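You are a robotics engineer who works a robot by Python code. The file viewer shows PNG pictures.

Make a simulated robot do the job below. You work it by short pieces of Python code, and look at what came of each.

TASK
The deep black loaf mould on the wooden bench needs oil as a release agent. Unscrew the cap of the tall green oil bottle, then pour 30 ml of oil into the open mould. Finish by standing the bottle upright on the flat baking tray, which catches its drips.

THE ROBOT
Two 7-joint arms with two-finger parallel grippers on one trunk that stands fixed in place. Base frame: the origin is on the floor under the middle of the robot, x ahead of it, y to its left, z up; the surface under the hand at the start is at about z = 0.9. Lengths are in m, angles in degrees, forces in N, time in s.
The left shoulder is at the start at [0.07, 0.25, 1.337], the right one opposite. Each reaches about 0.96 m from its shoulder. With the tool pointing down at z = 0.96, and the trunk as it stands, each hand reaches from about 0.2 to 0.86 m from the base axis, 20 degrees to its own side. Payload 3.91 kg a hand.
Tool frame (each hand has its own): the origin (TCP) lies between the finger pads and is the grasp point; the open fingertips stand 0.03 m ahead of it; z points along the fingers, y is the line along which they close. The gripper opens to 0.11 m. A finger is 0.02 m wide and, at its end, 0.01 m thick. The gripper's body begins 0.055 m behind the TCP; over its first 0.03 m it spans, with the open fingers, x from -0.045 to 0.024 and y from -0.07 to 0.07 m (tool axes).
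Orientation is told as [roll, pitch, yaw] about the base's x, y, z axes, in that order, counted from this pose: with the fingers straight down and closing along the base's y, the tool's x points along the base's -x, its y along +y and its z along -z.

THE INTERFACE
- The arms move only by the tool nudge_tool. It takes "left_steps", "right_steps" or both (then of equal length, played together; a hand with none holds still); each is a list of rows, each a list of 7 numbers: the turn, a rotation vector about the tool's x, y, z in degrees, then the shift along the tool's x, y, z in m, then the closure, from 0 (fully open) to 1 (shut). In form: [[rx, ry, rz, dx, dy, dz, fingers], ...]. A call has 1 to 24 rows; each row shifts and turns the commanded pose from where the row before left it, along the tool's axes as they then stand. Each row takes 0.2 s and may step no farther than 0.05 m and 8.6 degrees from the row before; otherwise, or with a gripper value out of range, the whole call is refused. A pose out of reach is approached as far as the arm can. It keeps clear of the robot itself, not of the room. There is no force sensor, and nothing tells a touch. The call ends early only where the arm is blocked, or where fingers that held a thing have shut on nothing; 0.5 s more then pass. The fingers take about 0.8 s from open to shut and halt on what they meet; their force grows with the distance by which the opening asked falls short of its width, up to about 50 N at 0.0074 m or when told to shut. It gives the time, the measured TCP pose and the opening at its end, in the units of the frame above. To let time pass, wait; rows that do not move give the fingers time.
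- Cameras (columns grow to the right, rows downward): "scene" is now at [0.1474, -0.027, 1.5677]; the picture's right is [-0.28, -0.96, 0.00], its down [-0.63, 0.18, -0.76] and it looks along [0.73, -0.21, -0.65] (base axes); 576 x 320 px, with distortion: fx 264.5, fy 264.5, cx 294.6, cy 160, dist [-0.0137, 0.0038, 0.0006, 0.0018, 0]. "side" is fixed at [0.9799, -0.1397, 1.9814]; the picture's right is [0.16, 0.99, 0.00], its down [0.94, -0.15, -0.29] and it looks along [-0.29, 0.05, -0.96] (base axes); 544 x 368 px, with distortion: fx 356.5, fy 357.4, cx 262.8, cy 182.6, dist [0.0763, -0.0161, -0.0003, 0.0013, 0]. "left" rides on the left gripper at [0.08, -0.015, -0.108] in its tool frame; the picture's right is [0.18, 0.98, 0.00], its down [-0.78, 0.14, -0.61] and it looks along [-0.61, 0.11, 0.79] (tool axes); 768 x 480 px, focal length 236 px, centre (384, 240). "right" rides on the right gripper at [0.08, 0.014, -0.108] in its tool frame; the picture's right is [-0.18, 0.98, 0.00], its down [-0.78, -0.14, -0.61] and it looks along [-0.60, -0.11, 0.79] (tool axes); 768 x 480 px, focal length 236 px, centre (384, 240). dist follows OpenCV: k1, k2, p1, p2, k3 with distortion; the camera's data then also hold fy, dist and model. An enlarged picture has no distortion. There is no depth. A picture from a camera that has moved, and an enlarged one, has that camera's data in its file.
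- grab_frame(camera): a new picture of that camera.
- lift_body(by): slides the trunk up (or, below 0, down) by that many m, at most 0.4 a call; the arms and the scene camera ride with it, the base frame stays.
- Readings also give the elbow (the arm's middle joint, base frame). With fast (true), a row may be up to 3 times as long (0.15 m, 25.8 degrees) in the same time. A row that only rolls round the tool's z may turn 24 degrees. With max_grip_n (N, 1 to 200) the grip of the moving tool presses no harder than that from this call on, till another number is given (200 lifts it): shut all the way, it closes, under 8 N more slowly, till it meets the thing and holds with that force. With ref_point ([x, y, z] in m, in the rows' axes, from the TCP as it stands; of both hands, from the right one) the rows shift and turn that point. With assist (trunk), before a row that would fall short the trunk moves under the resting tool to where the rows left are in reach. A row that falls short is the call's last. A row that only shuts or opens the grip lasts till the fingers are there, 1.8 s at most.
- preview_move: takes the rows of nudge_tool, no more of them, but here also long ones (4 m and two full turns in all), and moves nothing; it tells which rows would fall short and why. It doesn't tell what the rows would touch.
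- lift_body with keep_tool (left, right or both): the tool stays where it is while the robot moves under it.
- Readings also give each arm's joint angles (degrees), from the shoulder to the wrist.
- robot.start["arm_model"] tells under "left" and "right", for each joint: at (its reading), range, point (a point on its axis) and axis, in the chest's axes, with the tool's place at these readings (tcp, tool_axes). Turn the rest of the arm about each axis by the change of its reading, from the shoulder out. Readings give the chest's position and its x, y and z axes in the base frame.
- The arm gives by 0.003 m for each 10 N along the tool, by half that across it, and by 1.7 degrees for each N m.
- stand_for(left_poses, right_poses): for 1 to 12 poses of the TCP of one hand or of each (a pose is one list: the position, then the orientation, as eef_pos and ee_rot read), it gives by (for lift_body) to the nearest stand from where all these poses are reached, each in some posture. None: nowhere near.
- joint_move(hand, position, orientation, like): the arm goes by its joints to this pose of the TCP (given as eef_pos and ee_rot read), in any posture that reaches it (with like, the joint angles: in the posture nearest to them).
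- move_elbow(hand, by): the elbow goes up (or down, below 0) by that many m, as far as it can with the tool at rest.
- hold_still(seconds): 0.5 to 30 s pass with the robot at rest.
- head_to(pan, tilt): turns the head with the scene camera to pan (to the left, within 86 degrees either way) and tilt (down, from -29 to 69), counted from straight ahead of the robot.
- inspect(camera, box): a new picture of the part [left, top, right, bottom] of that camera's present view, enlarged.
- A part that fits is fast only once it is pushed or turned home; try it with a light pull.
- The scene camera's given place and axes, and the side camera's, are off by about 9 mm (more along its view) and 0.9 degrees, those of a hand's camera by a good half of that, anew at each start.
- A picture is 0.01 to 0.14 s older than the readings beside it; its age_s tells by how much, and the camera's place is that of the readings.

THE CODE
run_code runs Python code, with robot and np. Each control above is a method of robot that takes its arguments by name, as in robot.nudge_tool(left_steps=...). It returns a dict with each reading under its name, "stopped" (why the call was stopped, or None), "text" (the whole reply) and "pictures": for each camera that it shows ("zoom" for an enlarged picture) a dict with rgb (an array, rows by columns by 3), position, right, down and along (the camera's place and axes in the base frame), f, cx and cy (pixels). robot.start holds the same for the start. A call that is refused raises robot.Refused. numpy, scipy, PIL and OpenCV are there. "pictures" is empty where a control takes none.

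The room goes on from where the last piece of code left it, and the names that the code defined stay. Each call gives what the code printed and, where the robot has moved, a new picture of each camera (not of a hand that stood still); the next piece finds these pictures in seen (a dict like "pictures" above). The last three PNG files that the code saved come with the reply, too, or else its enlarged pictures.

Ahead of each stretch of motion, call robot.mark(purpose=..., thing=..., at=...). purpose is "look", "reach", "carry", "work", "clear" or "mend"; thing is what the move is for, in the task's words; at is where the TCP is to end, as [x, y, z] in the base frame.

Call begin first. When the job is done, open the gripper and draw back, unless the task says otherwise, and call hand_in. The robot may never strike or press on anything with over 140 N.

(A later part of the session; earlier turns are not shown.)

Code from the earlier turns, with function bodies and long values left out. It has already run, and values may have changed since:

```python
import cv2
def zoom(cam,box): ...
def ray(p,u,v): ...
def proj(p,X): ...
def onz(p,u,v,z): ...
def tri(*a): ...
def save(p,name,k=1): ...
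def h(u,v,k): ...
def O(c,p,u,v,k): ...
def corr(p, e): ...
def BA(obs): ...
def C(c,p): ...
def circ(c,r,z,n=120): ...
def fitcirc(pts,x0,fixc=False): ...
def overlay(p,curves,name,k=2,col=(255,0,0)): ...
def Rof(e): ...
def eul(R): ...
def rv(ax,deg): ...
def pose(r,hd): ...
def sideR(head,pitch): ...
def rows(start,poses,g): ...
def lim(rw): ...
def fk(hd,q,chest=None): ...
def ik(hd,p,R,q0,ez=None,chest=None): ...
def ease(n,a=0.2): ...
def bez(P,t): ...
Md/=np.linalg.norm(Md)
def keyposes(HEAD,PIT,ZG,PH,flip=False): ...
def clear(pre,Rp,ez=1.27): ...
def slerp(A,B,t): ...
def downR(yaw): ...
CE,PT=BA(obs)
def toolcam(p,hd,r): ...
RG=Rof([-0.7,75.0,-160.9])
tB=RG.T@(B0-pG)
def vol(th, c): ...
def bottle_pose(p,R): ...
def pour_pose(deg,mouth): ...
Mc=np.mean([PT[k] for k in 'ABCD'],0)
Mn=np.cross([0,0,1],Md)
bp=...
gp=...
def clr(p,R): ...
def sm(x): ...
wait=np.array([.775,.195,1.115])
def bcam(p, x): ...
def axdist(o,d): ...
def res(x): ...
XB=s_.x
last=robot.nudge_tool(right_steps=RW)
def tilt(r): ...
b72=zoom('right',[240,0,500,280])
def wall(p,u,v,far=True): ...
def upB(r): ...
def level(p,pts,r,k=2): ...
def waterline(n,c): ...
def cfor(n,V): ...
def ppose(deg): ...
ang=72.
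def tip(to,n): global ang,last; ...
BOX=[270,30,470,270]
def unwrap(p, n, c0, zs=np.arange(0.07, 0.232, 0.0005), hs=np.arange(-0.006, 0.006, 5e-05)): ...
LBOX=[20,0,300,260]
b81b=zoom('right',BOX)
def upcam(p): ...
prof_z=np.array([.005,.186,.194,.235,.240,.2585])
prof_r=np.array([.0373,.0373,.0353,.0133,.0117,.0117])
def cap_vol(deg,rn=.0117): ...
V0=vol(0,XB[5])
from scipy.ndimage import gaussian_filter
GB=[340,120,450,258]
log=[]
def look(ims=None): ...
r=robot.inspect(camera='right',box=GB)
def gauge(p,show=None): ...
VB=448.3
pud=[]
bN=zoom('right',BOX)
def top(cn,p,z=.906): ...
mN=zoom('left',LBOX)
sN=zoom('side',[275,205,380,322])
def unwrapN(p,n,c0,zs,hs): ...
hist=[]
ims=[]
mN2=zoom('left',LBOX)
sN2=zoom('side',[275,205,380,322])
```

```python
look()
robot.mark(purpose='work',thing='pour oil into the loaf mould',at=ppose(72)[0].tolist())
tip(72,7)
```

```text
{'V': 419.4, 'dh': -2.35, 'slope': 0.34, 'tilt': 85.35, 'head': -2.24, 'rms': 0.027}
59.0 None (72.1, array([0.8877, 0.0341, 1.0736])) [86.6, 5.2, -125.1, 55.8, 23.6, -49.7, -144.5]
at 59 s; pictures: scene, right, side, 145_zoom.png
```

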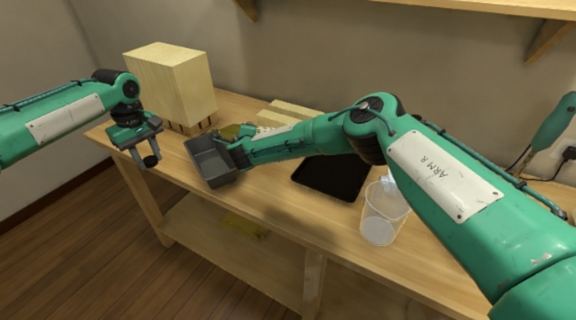

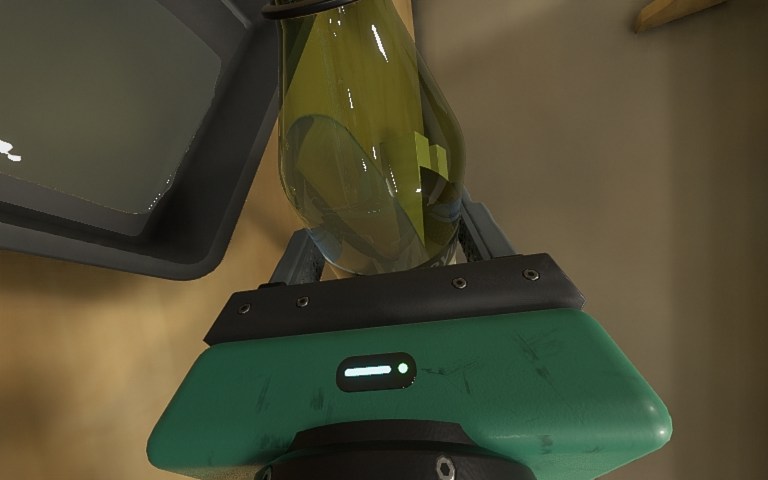

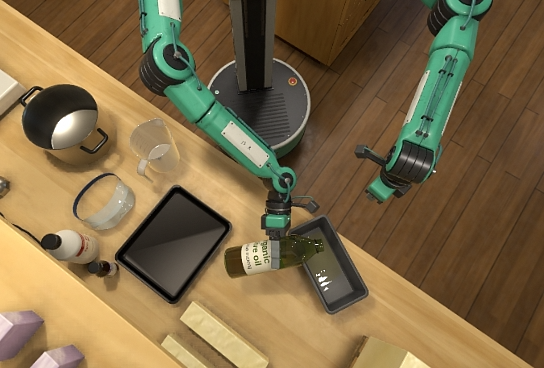

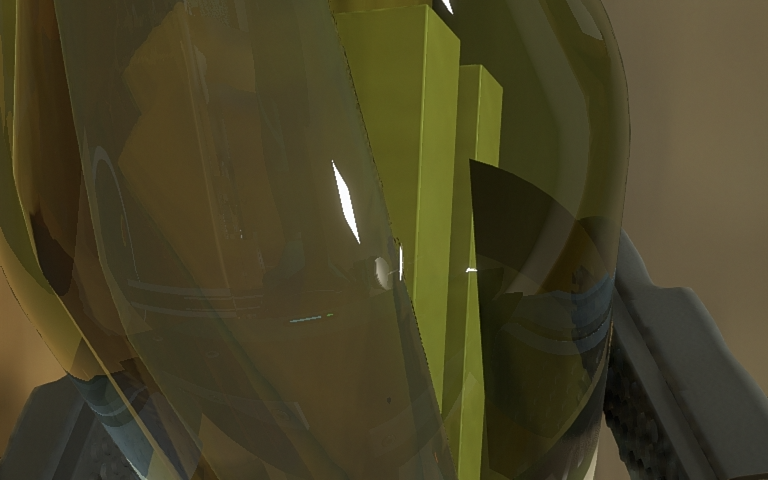

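```python
b72b=zoom('right',[240,0,500,280]);save(b72b,'a.png',2)
pz_,pr_=prof_z,prof_r
ims=[]
for p in(b72,b72b):
    n=upcam(p);c0=cfor(n,V0);print(n,c0,(cfor(n,V0-30)-c0)*1000)
    prof_z=np.array([.003,.008,.183,.194,.205,.235,.240,.2585]);prof_r=np.array([.037,.0397,.0397,.0377,.0321,.0159,.0143,.0143])
    U,zs_,hs_=unwrap(p,n,c0)
    prof_z,prof_r=pz_,pr_
    F=gaussian_filter(U[...,1]-U[...,2],(2,1));g=-np.gradient(F,axis=0);g[:80]=0;g[-10:]=0;e=hs_[g.argmax(0)]
    print([round(1000*float(np.median(e[(zs_>a)&(zs_<a+.01)])),2) for a in np.arange(.07,.2,.01)])
    im=cv2.resize(np.clip(U*1.8,0,255),None,fx=4,fy=1);im[120,::8]=(255,0,0);ims.append(im)
save(np.vstack(ims),'b.png')
print(gauge(zoom('right',GB)))
save(zoom('left',LBOX),'c.png',1.5)
```

```text
[-0.0035 -0.951   0.3091] 0.034115082996465075 -2.295630331736291
[0.9, 0.9, 0.8, 0.85, 0.55, 0.55, 1.2, 0.2, 0.4, 0.8, 0.55, 0.75, 0.52]
[ 0.0027 -0.9521  0.3057] 0.033751745412559674 -2.2849047966124676
[-1.65, -1.68, -1.6, -1.65, -2.0, -1.93, 1.2, -1.33, -1.83, -1.75, -1.63, -1.55, -1.55]
{'V': 455.6, 'dh': -0.09, 'slope': -0.49, 'tilt': 72.2, 'head': -34.21, 'rms': 0.077}
at 59 s; pictures: a.png, b.png, c.png
```

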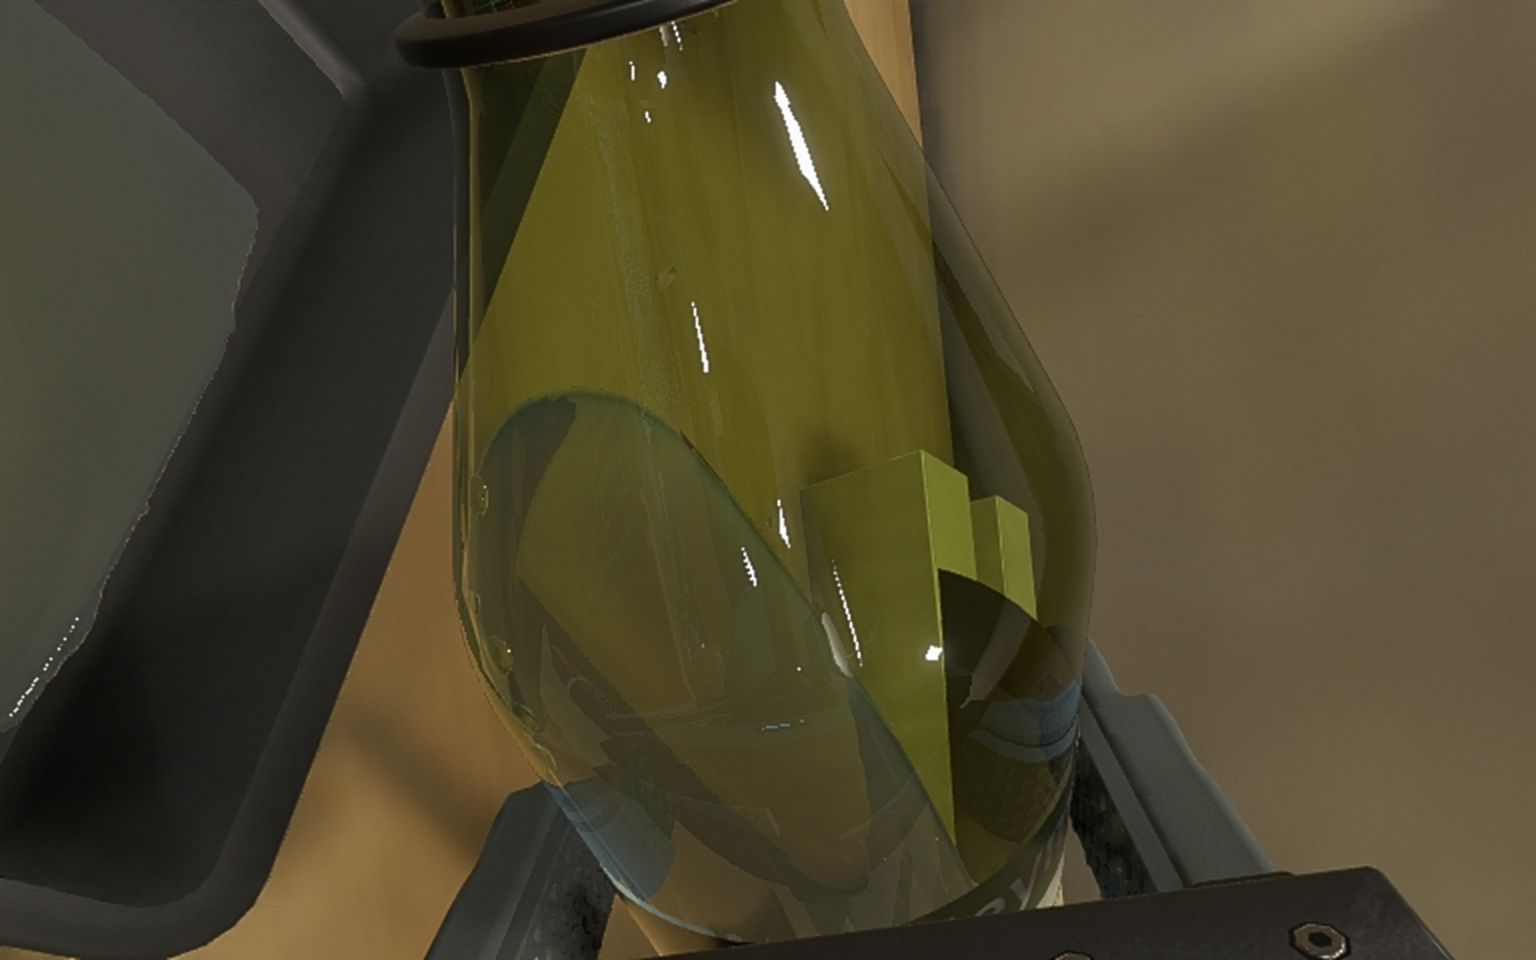

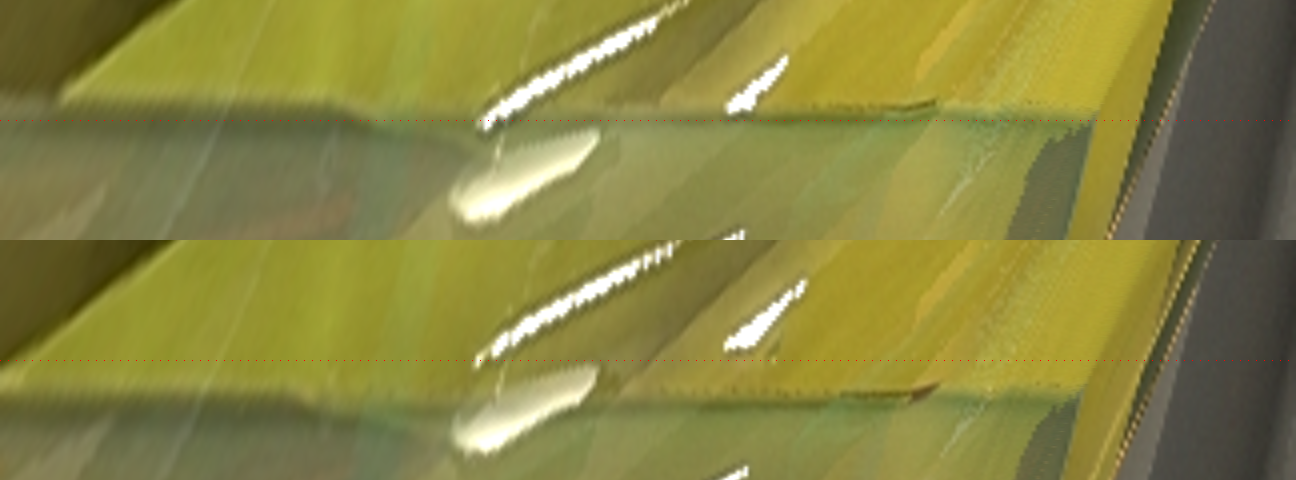

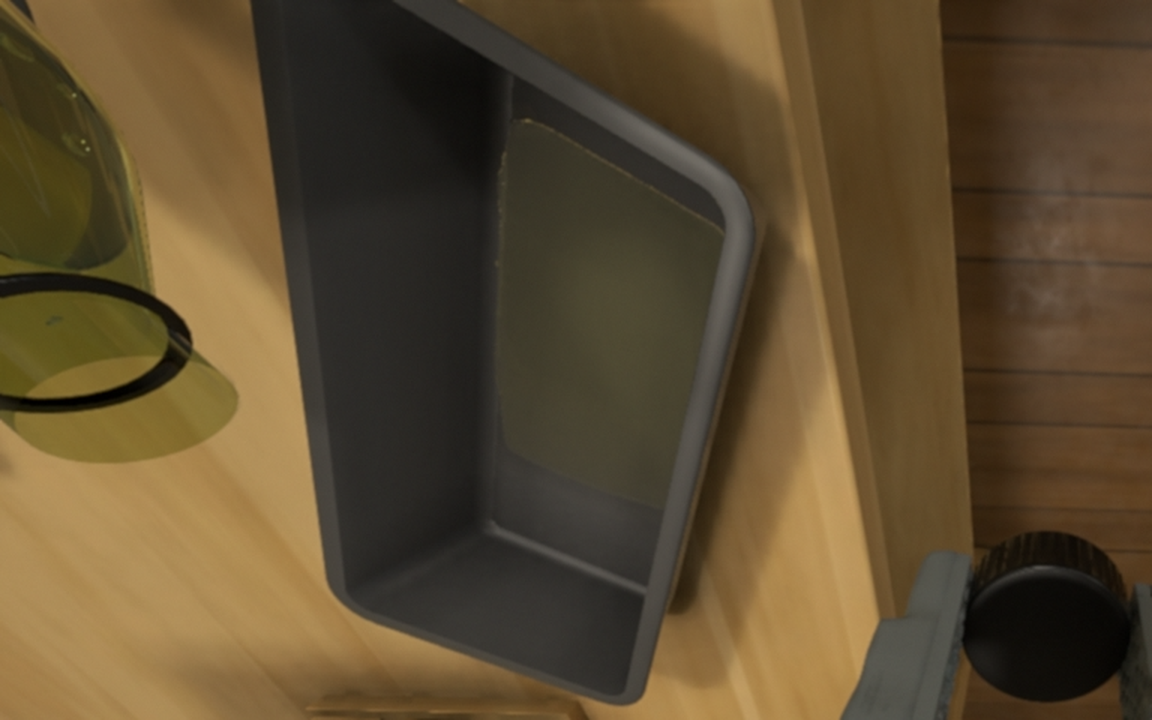

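```python
Tc=np.mean([PT[k] for k in('T1','T2','T3','T4')],0);print(Tc)
pa,Ra=ppose(72)
DH=-50
Rt=rv([0,0,1],DH)@RG;spot=np.array([.797,-.362,.901+.0025]);pt=spot-Rt@tB;ph=pt+[0,0,.022]
tt=ease(24,.3);ta=np.r_[ease(19,.35),np.ones(5)]
rp=[(bez([pa,pa+[-.03,-.05,.075],ph+[0.01,.05,.07],ph],t),rv([0,0,1],DH*t)@rv([1,0,0],-72*(1-a))@RG) for t,a in zip(tt,ta)]
q=last['right_joint angles'];print(last['right_elbow'])
sd=(PT['S3']-PT['S1']);sd[2]=0;sd/=np.linalg.norm(sd);sn=np.cross(sd,[0,0,1])
def jugclr(q):
    p,R,pts=fk('right',q);A=[pts[3]+(pts[5]-pts[3])*u for u in np.linspace(0,1,15)]+[pts[5]+(p-pts[5])*u for u in np.linspace(0,1,8)]
    return round(min(np.hypot(max(0,np.hypot(a[0]-.51,a[1]+.38)-.065),max(0,a[2]-1.055)) for a in A),3)
for p,R in rp[1::2]+[(pt,Rt)]:
    q,e=ik('right',p,R,q);o,S=bottle_pose(p,R);X=o+bp@S.T;d=X-PT['S1']
    soap=np.linalg.norm(np.maximum(0,np.c_[-(d@sd),-(d@sn),d[:,2]]),axis=1).min()
    print(p,clr(p,R),round(soap,3),jugclr(q),q.round(),fk('right',q)[2][3])
pl,Rl=wait,downR(36)
capP=np.array([.720,-.078,.932]);ch=capP+[0,0,.03]
lp=[(bez([pl,[.70,.10,1.12],ch+[-.01,.02,.11],ch],t),downR(36-46*t)) for t in np.r_[np.zeros(7),ease(17,.35)]]
RW=rows((pa,Ra),rp,1);LW=rows((pl,Rl),lp,1);print(lim(RW),lim(LW))
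print(robot.preview_move(left_steps=LW,right_steps=RW)['text'])
print(robot.preview_move(left_steps=rows((pl,Rl),lp[1::2]+[(capP,downR(-10))],1),right_steps=rows((pa,Ra),rp[1::2]+[(pt,Rt)],1))['text'])
for (p,R),(a,Bm) in list(zip(rp,lp))[7::2]:
    X=a+gp@Bm.T;d=X-Mc;e=np.linalg.norm(np.maximum(0,np.c_[np.abs(d@Md)-.124,np.abs(d@Mn)-.064,X[:,2]-.969]),axis=1).min()
    print(a,round(e,3),round(np.linalg.norm(X-(p-.19*R[:,2]),axis=1).min(),3))
```

```text
[ 0.7917 -0.3681  0.9203]
[0.4674, -0.269, 1.302]
[ 0.8811 -0.0802  1.0418] (0.043, 0.032, 0.055) 0.113 0.219 [  86.    5. -124.   54.   24.  -49. -144.] [ 0.4681 -0.2691  1.2972]
[ 0.8764 -0.0892  1.0523] (0.058, 0.044, 0.055) 0.116 0.219 [  87.    8. -122.   58.   24.  -50. -140.] [ 0.4676 -0.2855  1.3042]
[ 0.8681 -0.1078  1.068 ] (0.083, 0.065, 0.055) 0.119 0.216 [  88.   12. -119.   63.   24.  -52. -133.] [ 0.4644 -0.3152  1.3121]
[ 0.856  -0.1394  1.0857] (0.112, 0.097, 0.056) 0.122 0.207 [  88.   18. -115.   70.   21.  -54. -123.] [ 0.4553 -0.3572  1.3159]
[ 0.843  -0.1777  1.0991] (0.143, 0.131, 0.058) 0.123 0.194 [  87.   25. -111.   76.   17.  -57. -112.] [ 0.4405 -0.4     1.3123]
[ 0.8303 -0.2186  1.1067] (0.171, 0.159, 0.06) 0.123 0.176 [  85.   31. -107.   81.   12.  -58. -100.] [ 0.4216 -0.4386  1.3019]
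[ 0.8184 -0.2596  1.1082] (0.197, 0.185, 0.061) 0.12 0.155 [  83.   36. -104.   84.    7.  -60.  -89.] [ 0.4018 -0.469   1.2884]
[ 0.8079 -0.2979  1.1031] (0.224, 0.209, 0.059) 0.119 0.135 [  80.   39. -102.   86.    3.  -63.  -81.] [ 0.3861 -0.4885  1.2768]
[ 0.7998 -0.3294  1.0918] (0.249, 0.227, 0.049) 0.121 0.118 [  78.   41. -101.   85.    0.  -66.  -75.] [ 0.3771 -0.4975  1.2669]
[ 0.7954 -0.3481  1.0793] (0.268, 0.235, 0.037) 0.127 0.105 [  77.   41. -101.   84.    0.  -69.  -73.] [ 0.3751 -0.4979  1.2599]
[ 0.7935 -0.3571  1.07  ] (0.277, 0.237, 0.028) 0.13 0.097 [  76.   41. -101.   83.    0.  -70.  -72.] [ 0.3754 -0.4959  1.2549]
[ 0.7929 -0.3597  1.0666] (0.28, 0.236, 0.024) 0.132 0.095 [  75.   41. -101.   82.    0.  -71.  -72.] [ 0.3758 -0.4948  1.253 ]
[ 0.7929 -0.3597  1.0446] (0.28, 0.23, 0.002) 0.132 0.077 [  74.   39. -101.   80.   -1.  -70.  -70.] [ 0.3772 -0.4892  1.2424]
(24, np.float64(6.54), np.float64(0.0218)) (24, np.float64(4.16), np.float64(0.0331))
every row is in reach
every row is in reach
[0.7733 0.1928 1.1151] 0.128 0.234
[0.7608 0.1747 1.1153] 0.122 0.254
[0.7409 0.1354 1.112 ] 0.114 0.26
[0.7228 0.0758 1.0989] 0.112 0.231
[0.7144 0.016  1.0744] 0.107 0.197
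[ 0.7135 -0.0347  1.0386] 0.09 0.165
[ 0.7165 -0.0649  0.9994] 0.08 0.144
[ 0.7191 -0.0758  0.9719] 0.07 0.136
[ 0.72  -0.078  0.962] 0.062 0.135
at 59 s; pictures: scene, side
```

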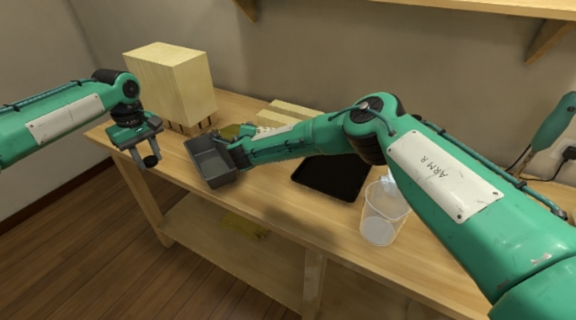

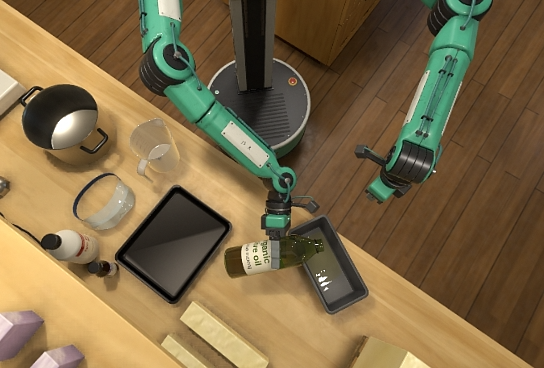

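```python
DH=-53
Rt=rv([0,0,1],DH)@RG;spot=np.array([.813,-.367,.901+.0025]);pt=spot-Rt@tB;ph=pt+[0,0,.022]
rp=[(bez([pa,pa+[-.03,-.05,.075],ph+[0.01,.05,.07],ph],t),rv([0,0,1],DH*t)@rv([1,0,0],-72*(1-a))@RG) for t,a in zip(tt,ta)]
RW=rows((pa,Ra),rp,1)
pv=robot.preview_move(left_steps=LW,right_steps=RW);print(pv['text'])
if pv['text'].startswith('every row'):
    robot.mark(purpose='carry',thing='tall green oil bottle to the baking tray, cap to the bench',at=pt.tolist())
    last=robot.nudge_tool(left_steps=LW,right_steps=RW);print(last['text']);print(ph,tilt(last),jugclr(last['right_joint angles']))
```

```text
every row is in reach
clock: 65.0
left_eef_pos: [0.7209, -0.0792, 0.963]
left_ee_rot: [0.0, -0.1, -9.9]
left_gripper_width: 0.0363
left_joint angles: [76.2, -8.5, -95.3, 36.5, 84.1, -76.7, 36.5]
left_elbow: [0.4521, 0.1718, 1.2417]
right_eef_pos: [0.811, -0.3643, 1.0665]
right_ee_rot: [0.2, 75.0, 146.9]
right_gripper_width: 0.0789
right_joint angles: [75.9, 38.5, -100.3, 79.1, 1.6, -72.2, -72.5]
right_elbow: [0.3855, -0.4842, 1.2532]
left joints allow a turn about the tool's z of: [200.0, -130.0]
right joints allow a turn about the tool's z of: [320.0, -120.0]
trunk travel left (down, up): [-0.772, 0.168]
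chest position: [0.0076, -0.0026, 1.3357]
chest axes: [[1.0, 0.0, -0.0057], [0.0, 1.0, 0.0015], [0.0057, -0.0015, 1.0]]
head pan, tilt: [-16.1, 40.6]
[ 0.8091 -0.3644  1.0666] (0.23, array([ 0.8152, -0.3665,  1.1839])) 0.104
at 65 s; pictures: scene, right, left, side
```

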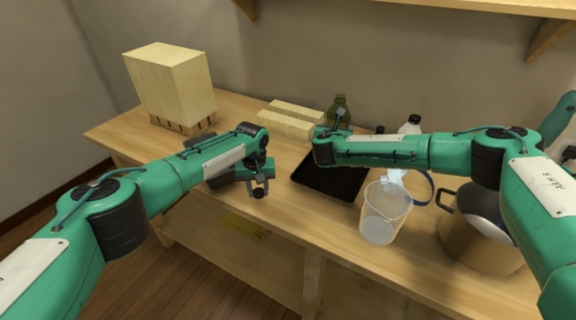

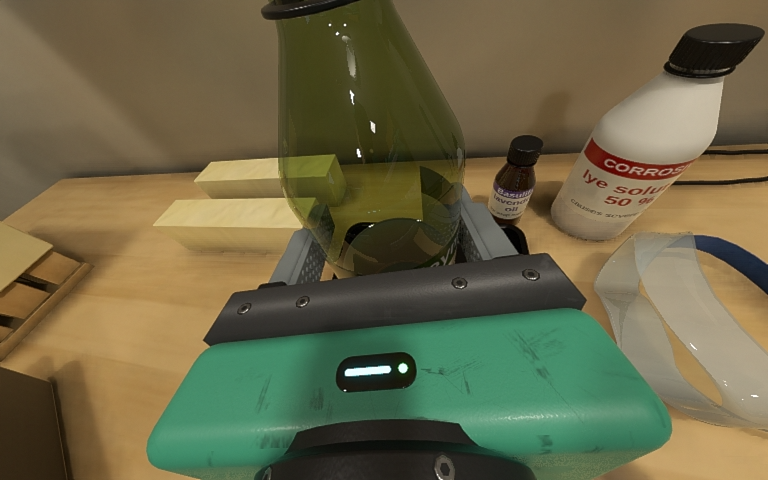

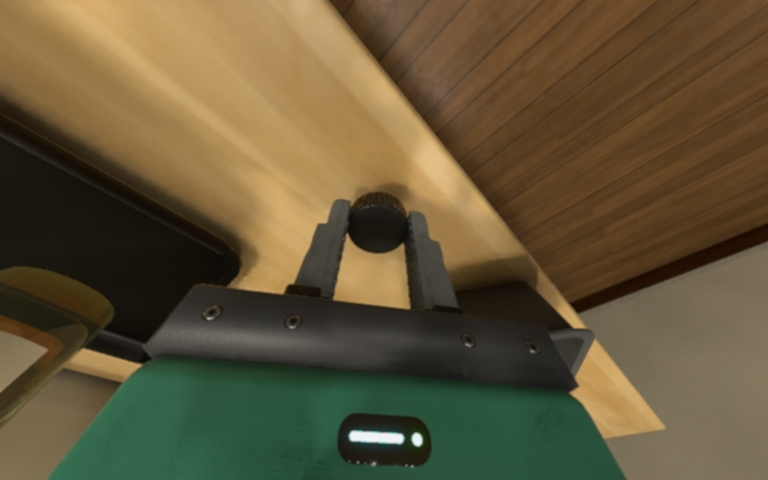

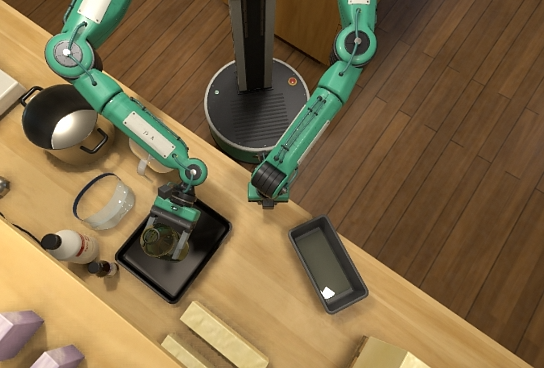

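```python
lev2=zoom('right',[315,180,475,280])
overlay(bcam(lev2,XB),[circ((0,0),XB[6],XB[5]),circ((0,0),XB[6],XB[5]-30e-6/(np.pi*.0373**2))],'a.png',1.5)
save(zoom('scene',[200,100,420,250]),'b.png',2)
save(zoom('side',[100,110,330,310]),'c.png',2)
```

```text
at 65 s; pictures: a.png, b.png, c.png
```

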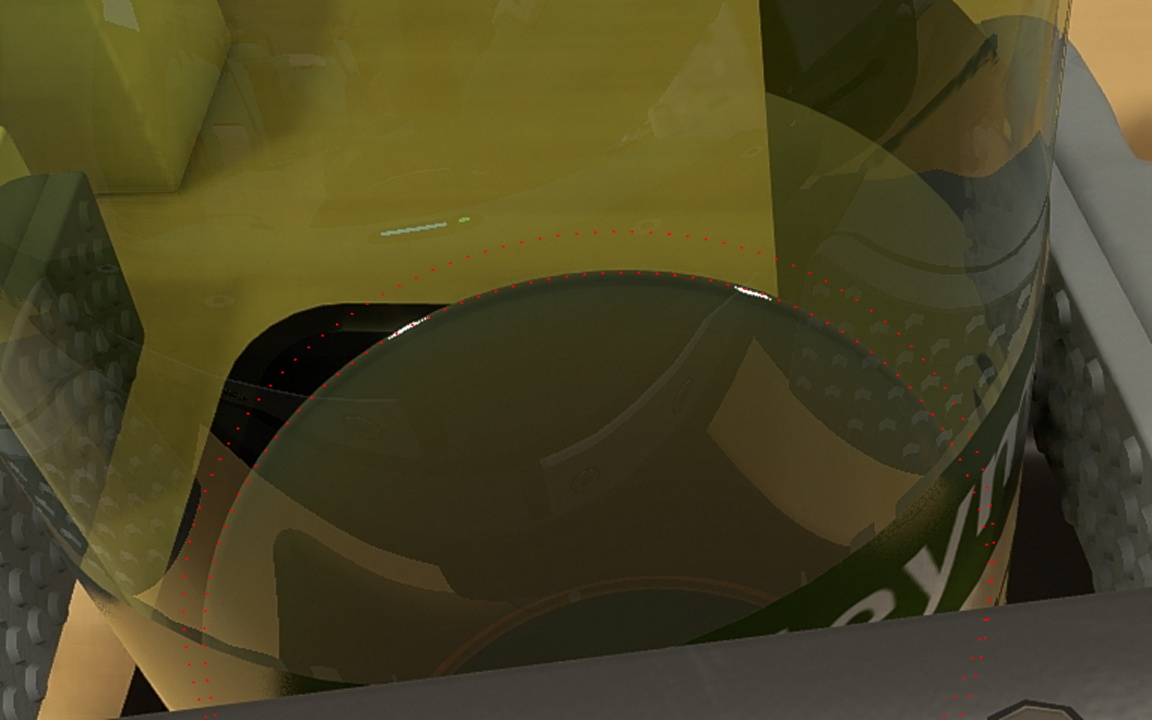

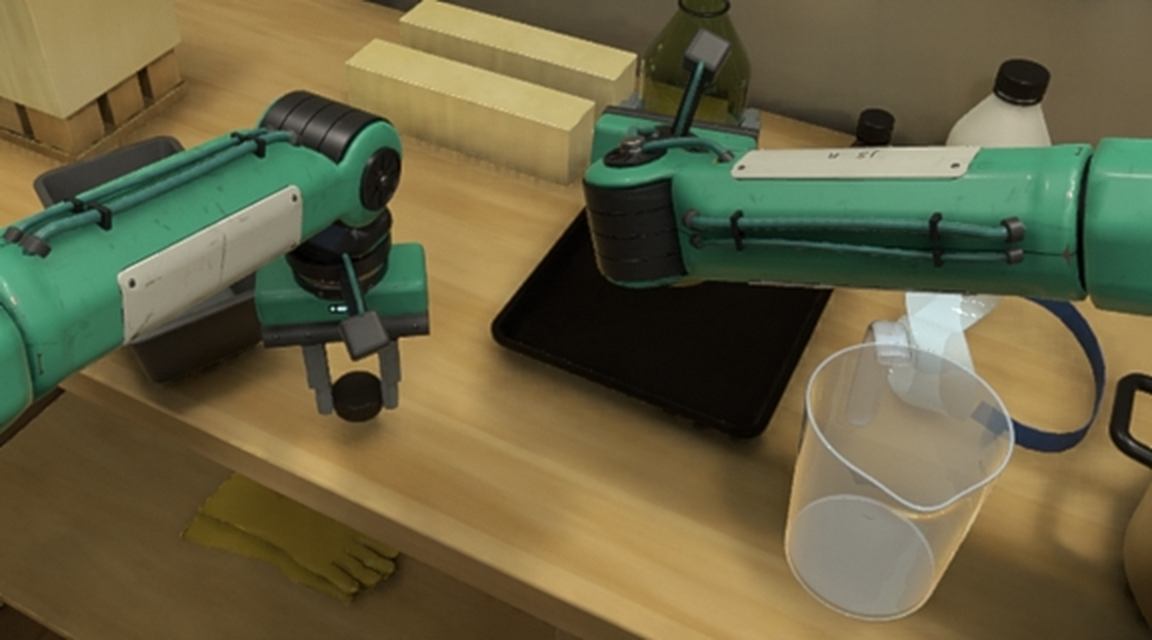

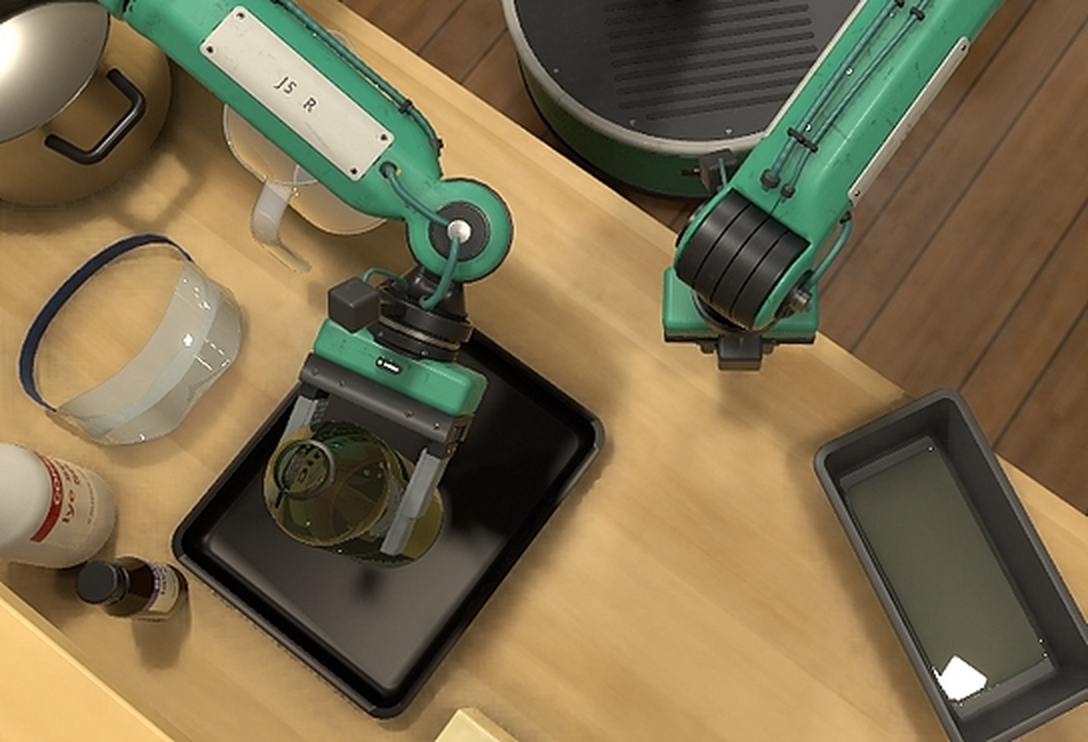

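```python
e=np.array([.12,.36,.62,.82,.94,1]);Rc=downR(-10);capP=np.array([.720,-.078,.931])
RW=rows((ph,Rt),[(ph+(pt-ph)*t,Rt) for t in e],1);LW=rows((ch,Rc),[(ch+(capP-ch)*t,Rc) for t in e],1)
robot.mark(purpose='carry',thing='tall green oil bottle onto the baking tray, cap onto the bench',at=pt.tolist())
last=robot.nudge_tool(left_steps=LW,right_steps=RW);print(last['text']);print(pt,tilt(last))
save(zoom('left',[0,240,200,440]),'a.png',1.5)
save(zoom('scene',[230,175,290,220]),'b.png',2)
save(zoom('left',[300,170,460,290]),'c.png',1.5)
```

```text
clock: 66.6
left_eef_pos: [0.7204, -0.0788, 0.9313]
left_ee_rot: [0.1, 0.0, -10.0]
left_gripper_width: 0.0363
left_joint angles: [73.3, -10.8, -95.2, 31.2, 82.9, -74.8, 33.7]
left_elbow: [0.4408, 0.1565, 1.223]
right_eef_pos: [0.8097, -0.3643, 1.0465]
right_ee_rot: [-0.3, 75.0, 146.6]
right_gripper_width: 0.0789
right_joint angles: [74.0, 37.6, -100.5, 77.2, 0.1, -71.5, -70.8]
right_elbow: [0.3847, -0.4773, 1.2436]
left joints allow a turn about the tool's z of: [200.0, -140.0]
right joints allow a turn about the tool's z of: [320.0, -130.0]
trunk travel left (down, up): [-0.772, 0.168]
chest position: [0.0071, -0.001, 1.3371]
chest axes: [[1.0, 0.0, -0.0052], [0.0, 1.0, 0.0018], [0.0052, -0.0018, 1.0]]
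head pan, tilt: [-16.1, 40.6]
[ 0.8091 -0.3644  1.0446] (0.1, array([ 0.8137, -0.3667,  1.1639]))
at 67 s; pictures: scene, right, left, side, a.png, b.png, c.png
```

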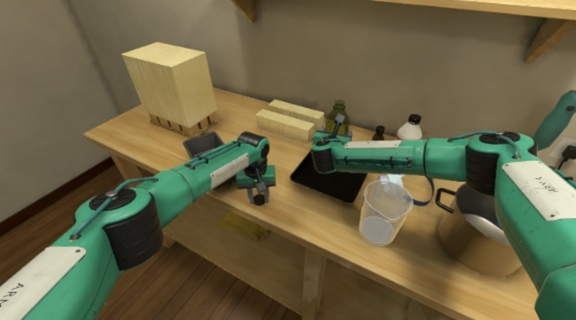

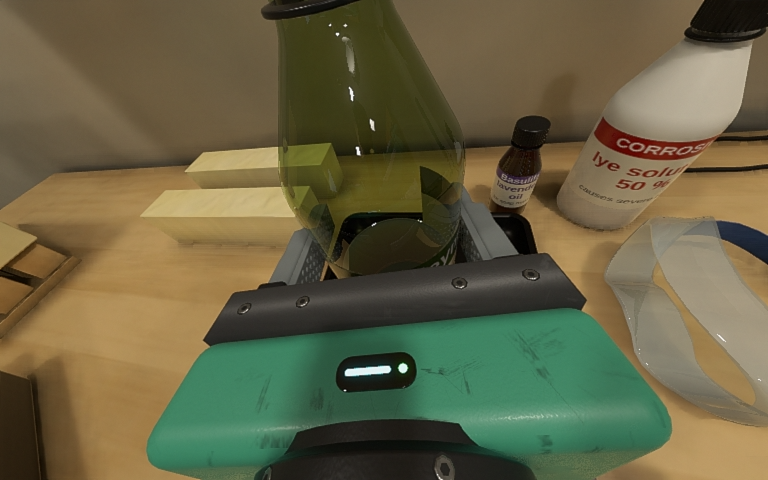

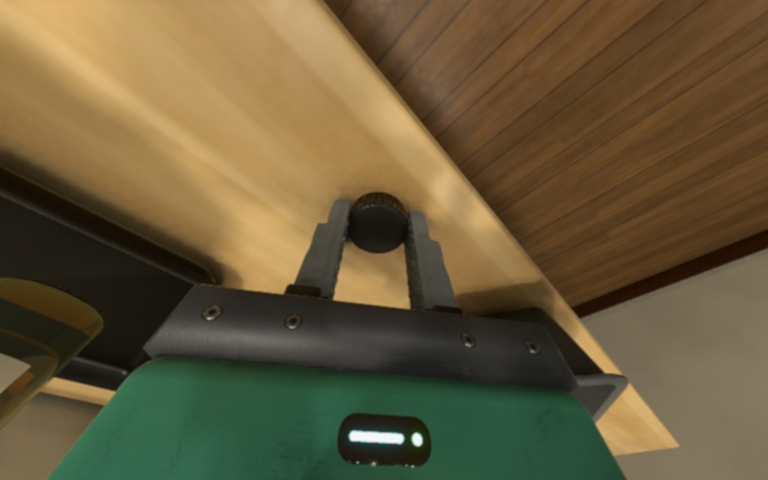

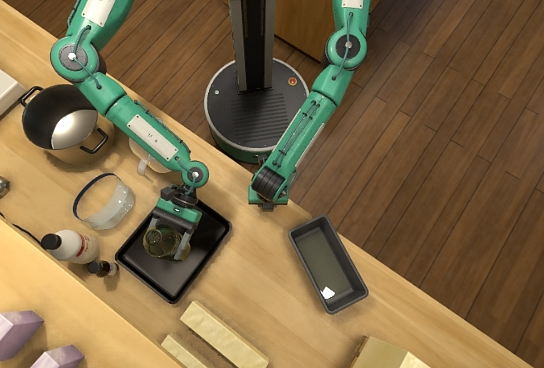

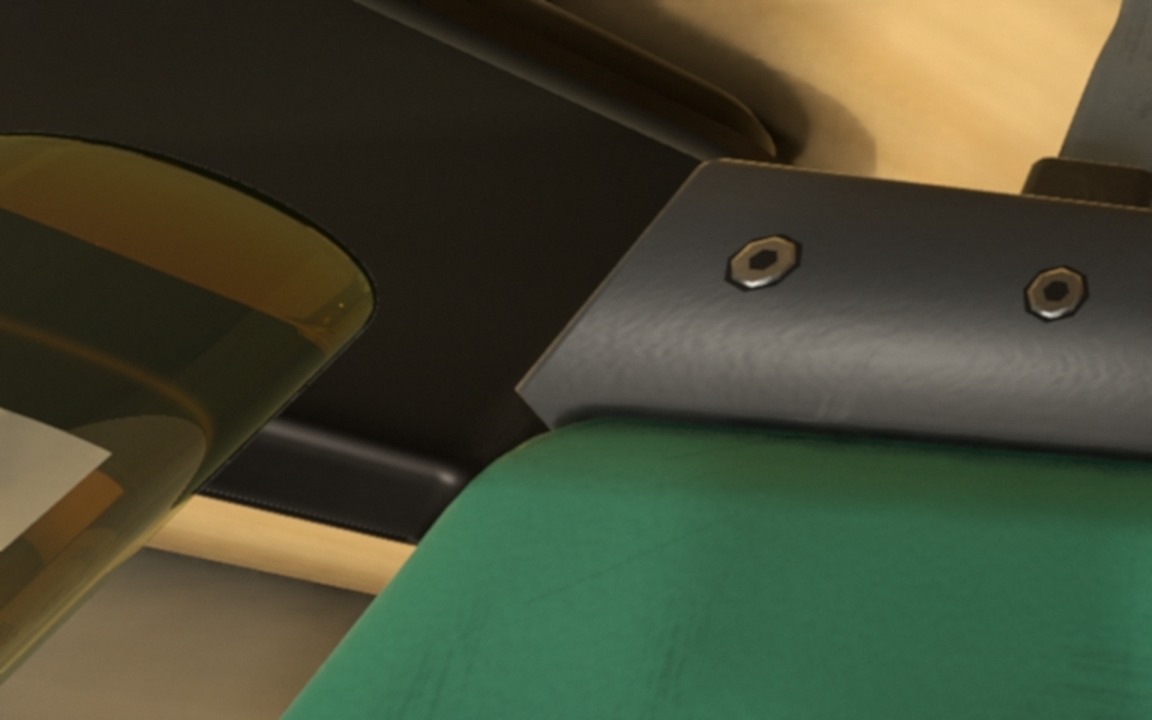

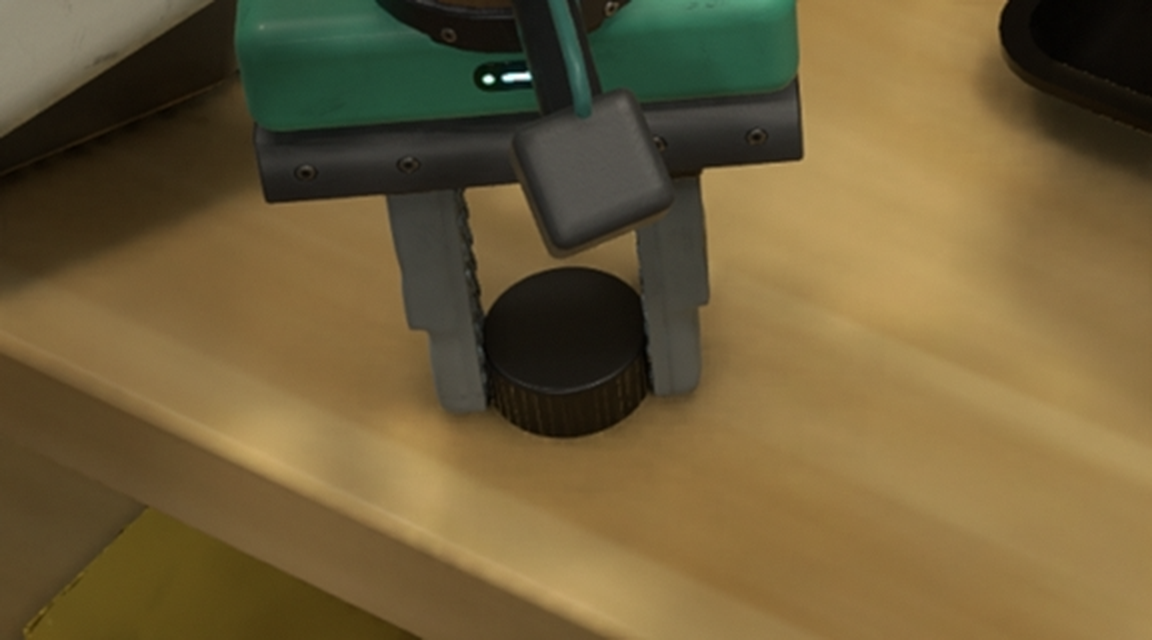

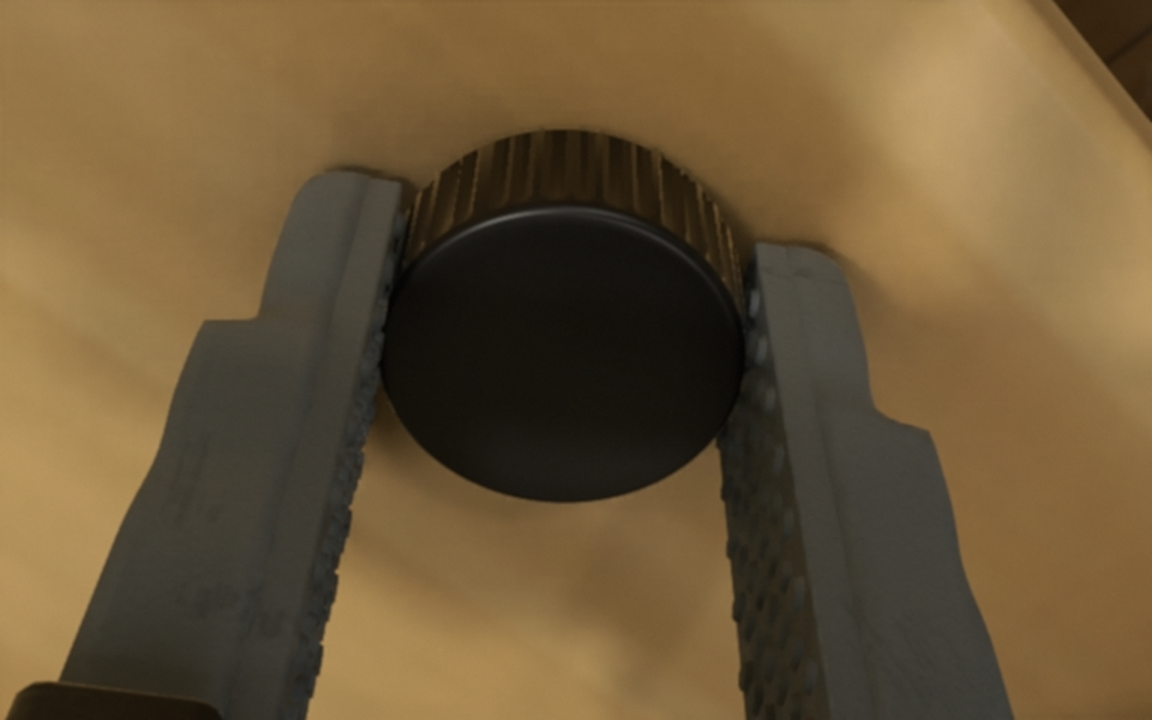

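```python
pb=pt-0.125*Rt[:,2]+[0,0,.06];lb=np.array([.66,.09,1.10])
e=np.r_[np.zeros(4),ease(12,.4)]
rp2=[(pt+(pb-pt)*t,Rt) for t in e]
lp2=[(bez([capP,capP+[0,0,.13],lb],t),Rc) for t in e]
RW=rows((pt,Rt),rp2,[.29,.22,.1]+[0]*13);LW=rows((capP,Rc),lp2,[.68,.6,.5,.42,.4,.35,.3,.2,.1]+[0]*7);print(lim(RW),lim(LW))
q=last['right_joint angles']
for p,R in rp2[5::3]:
    q,_=ik('right',p,R,q);print(jugclr(q),end=' ')
pv=robot.preview_move(left_steps=LW,right_steps=RW);print(pv['text'])
if pv['text'].startswith('every row'):
    robot.mark(purpose='clear',thing='tall green oil bottle and its cap',at=pb.tolist())
    last=robot.nudge_tool(left_steps=LW,right_steps=RW);print(last['text'])
    save(zoom('scene',[170,90,430,250]),'a.png',2)
    save(zoom('side',[100,160,380,325]),'b.png',2)
```

```text
(16, np.float64(0.0), np.float64(0.0211)) (16, np.float64(0.0), np.float64(0.0369))
0.088 0.106 0.139 0.155 every row is in reach
clock: 71.4
left_eef_pos: [0.662, 0.0919, 1.1004]
left_ee_rot: [0.1, -0.1, -10.0]
left_gripper_width: 0.1099
left_joint angles: [88.0, 24.0, -93.6, 82.1, 88.6, -85.1, 48.1]
left_elbow: [0.4425, 0.395, 1.323]
right_eef_pos: [0.7083, -0.2978, 1.1366]
right_ee_rot: [-0.8, 74.8, 146.1]
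right_gripper_width: 0.1101
right_joint angles: [80.0, 43.0, -99.4, 104.3, 4.7, -92.4, -74.7]
right_elbow: [0.372, -0.5081, 1.2788]
left joints allow a turn about the tool's z of: [220.0, -120.0]
right joints allow a turn about the tool's z of: [320.0, -130.0]
trunk travel left (down, up): [-0.772, 0.168]
chest position: [0.0072, -0.001, 1.3363]
chest axes: [[1.0, 0.0, -0.0045], [0.0, 1.0, 0.0006], [0.0045, -0.0006, 1.0]]
head pan, tilt: [-16.1, 40.6]
at 71 s; pictures: scene, right, left, side, a.png, b.png
```

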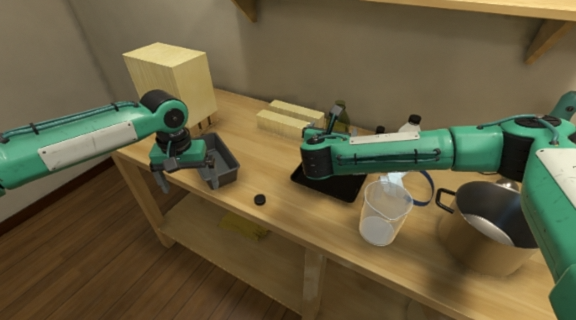

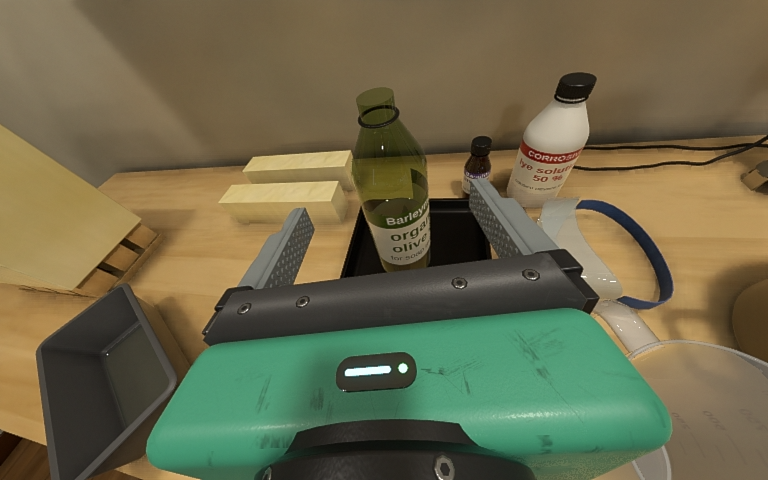

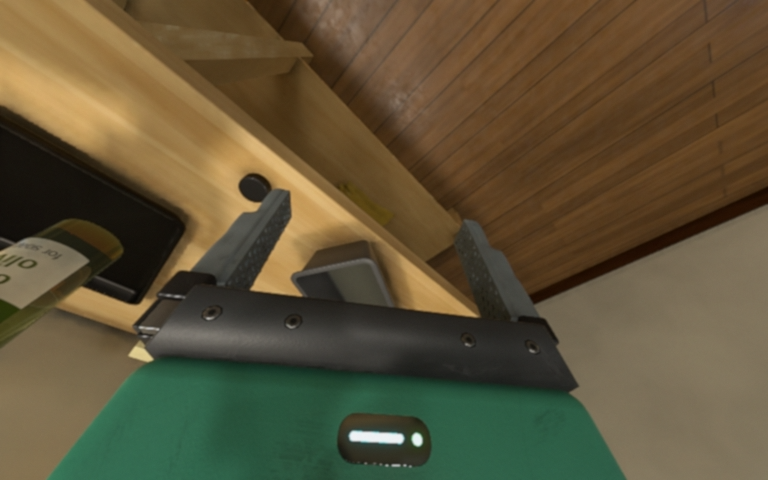

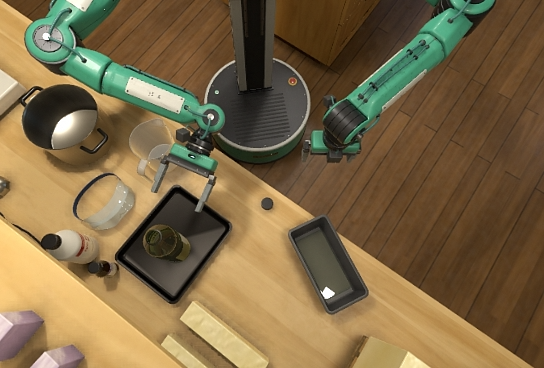

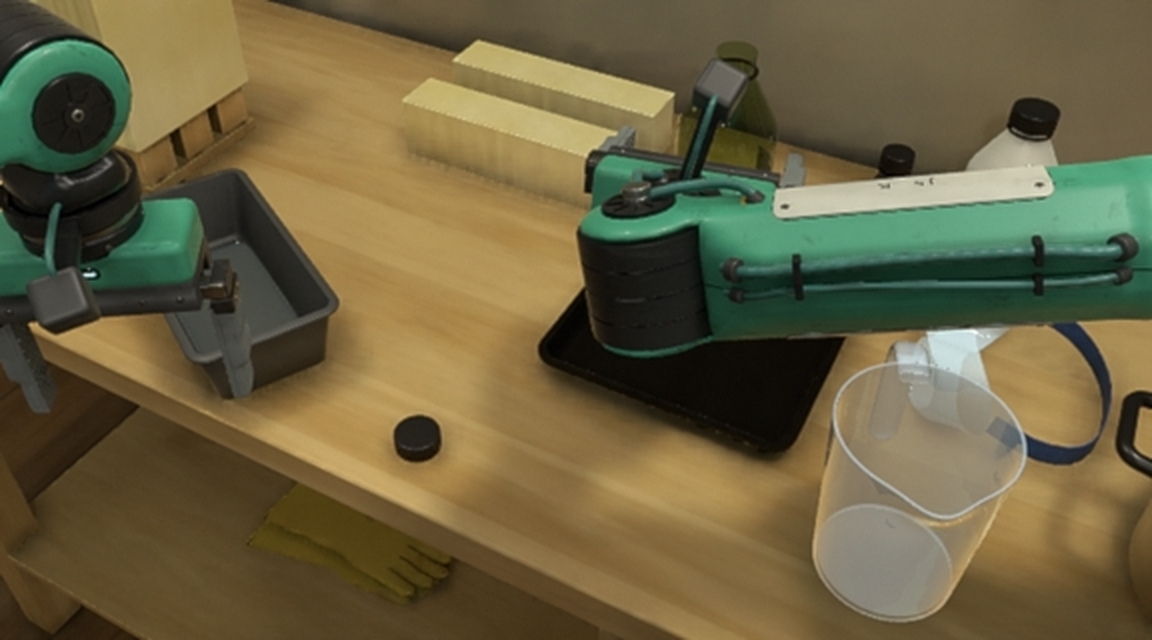

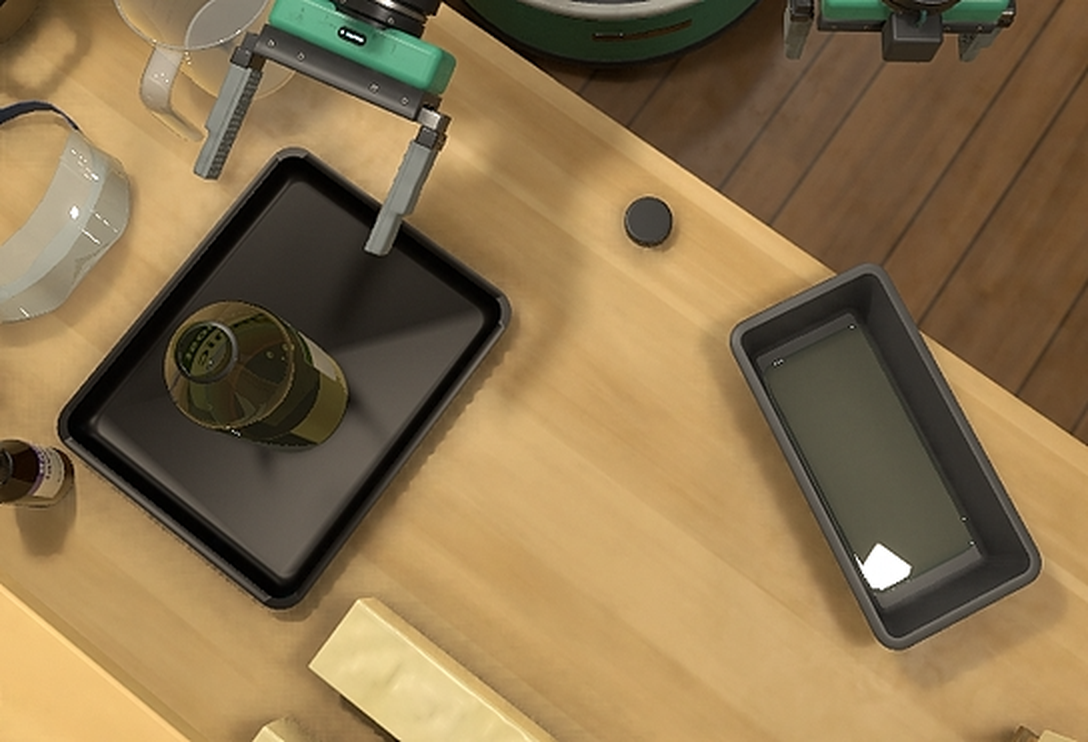

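Request:
hand_in()

```text
Handed in.
```

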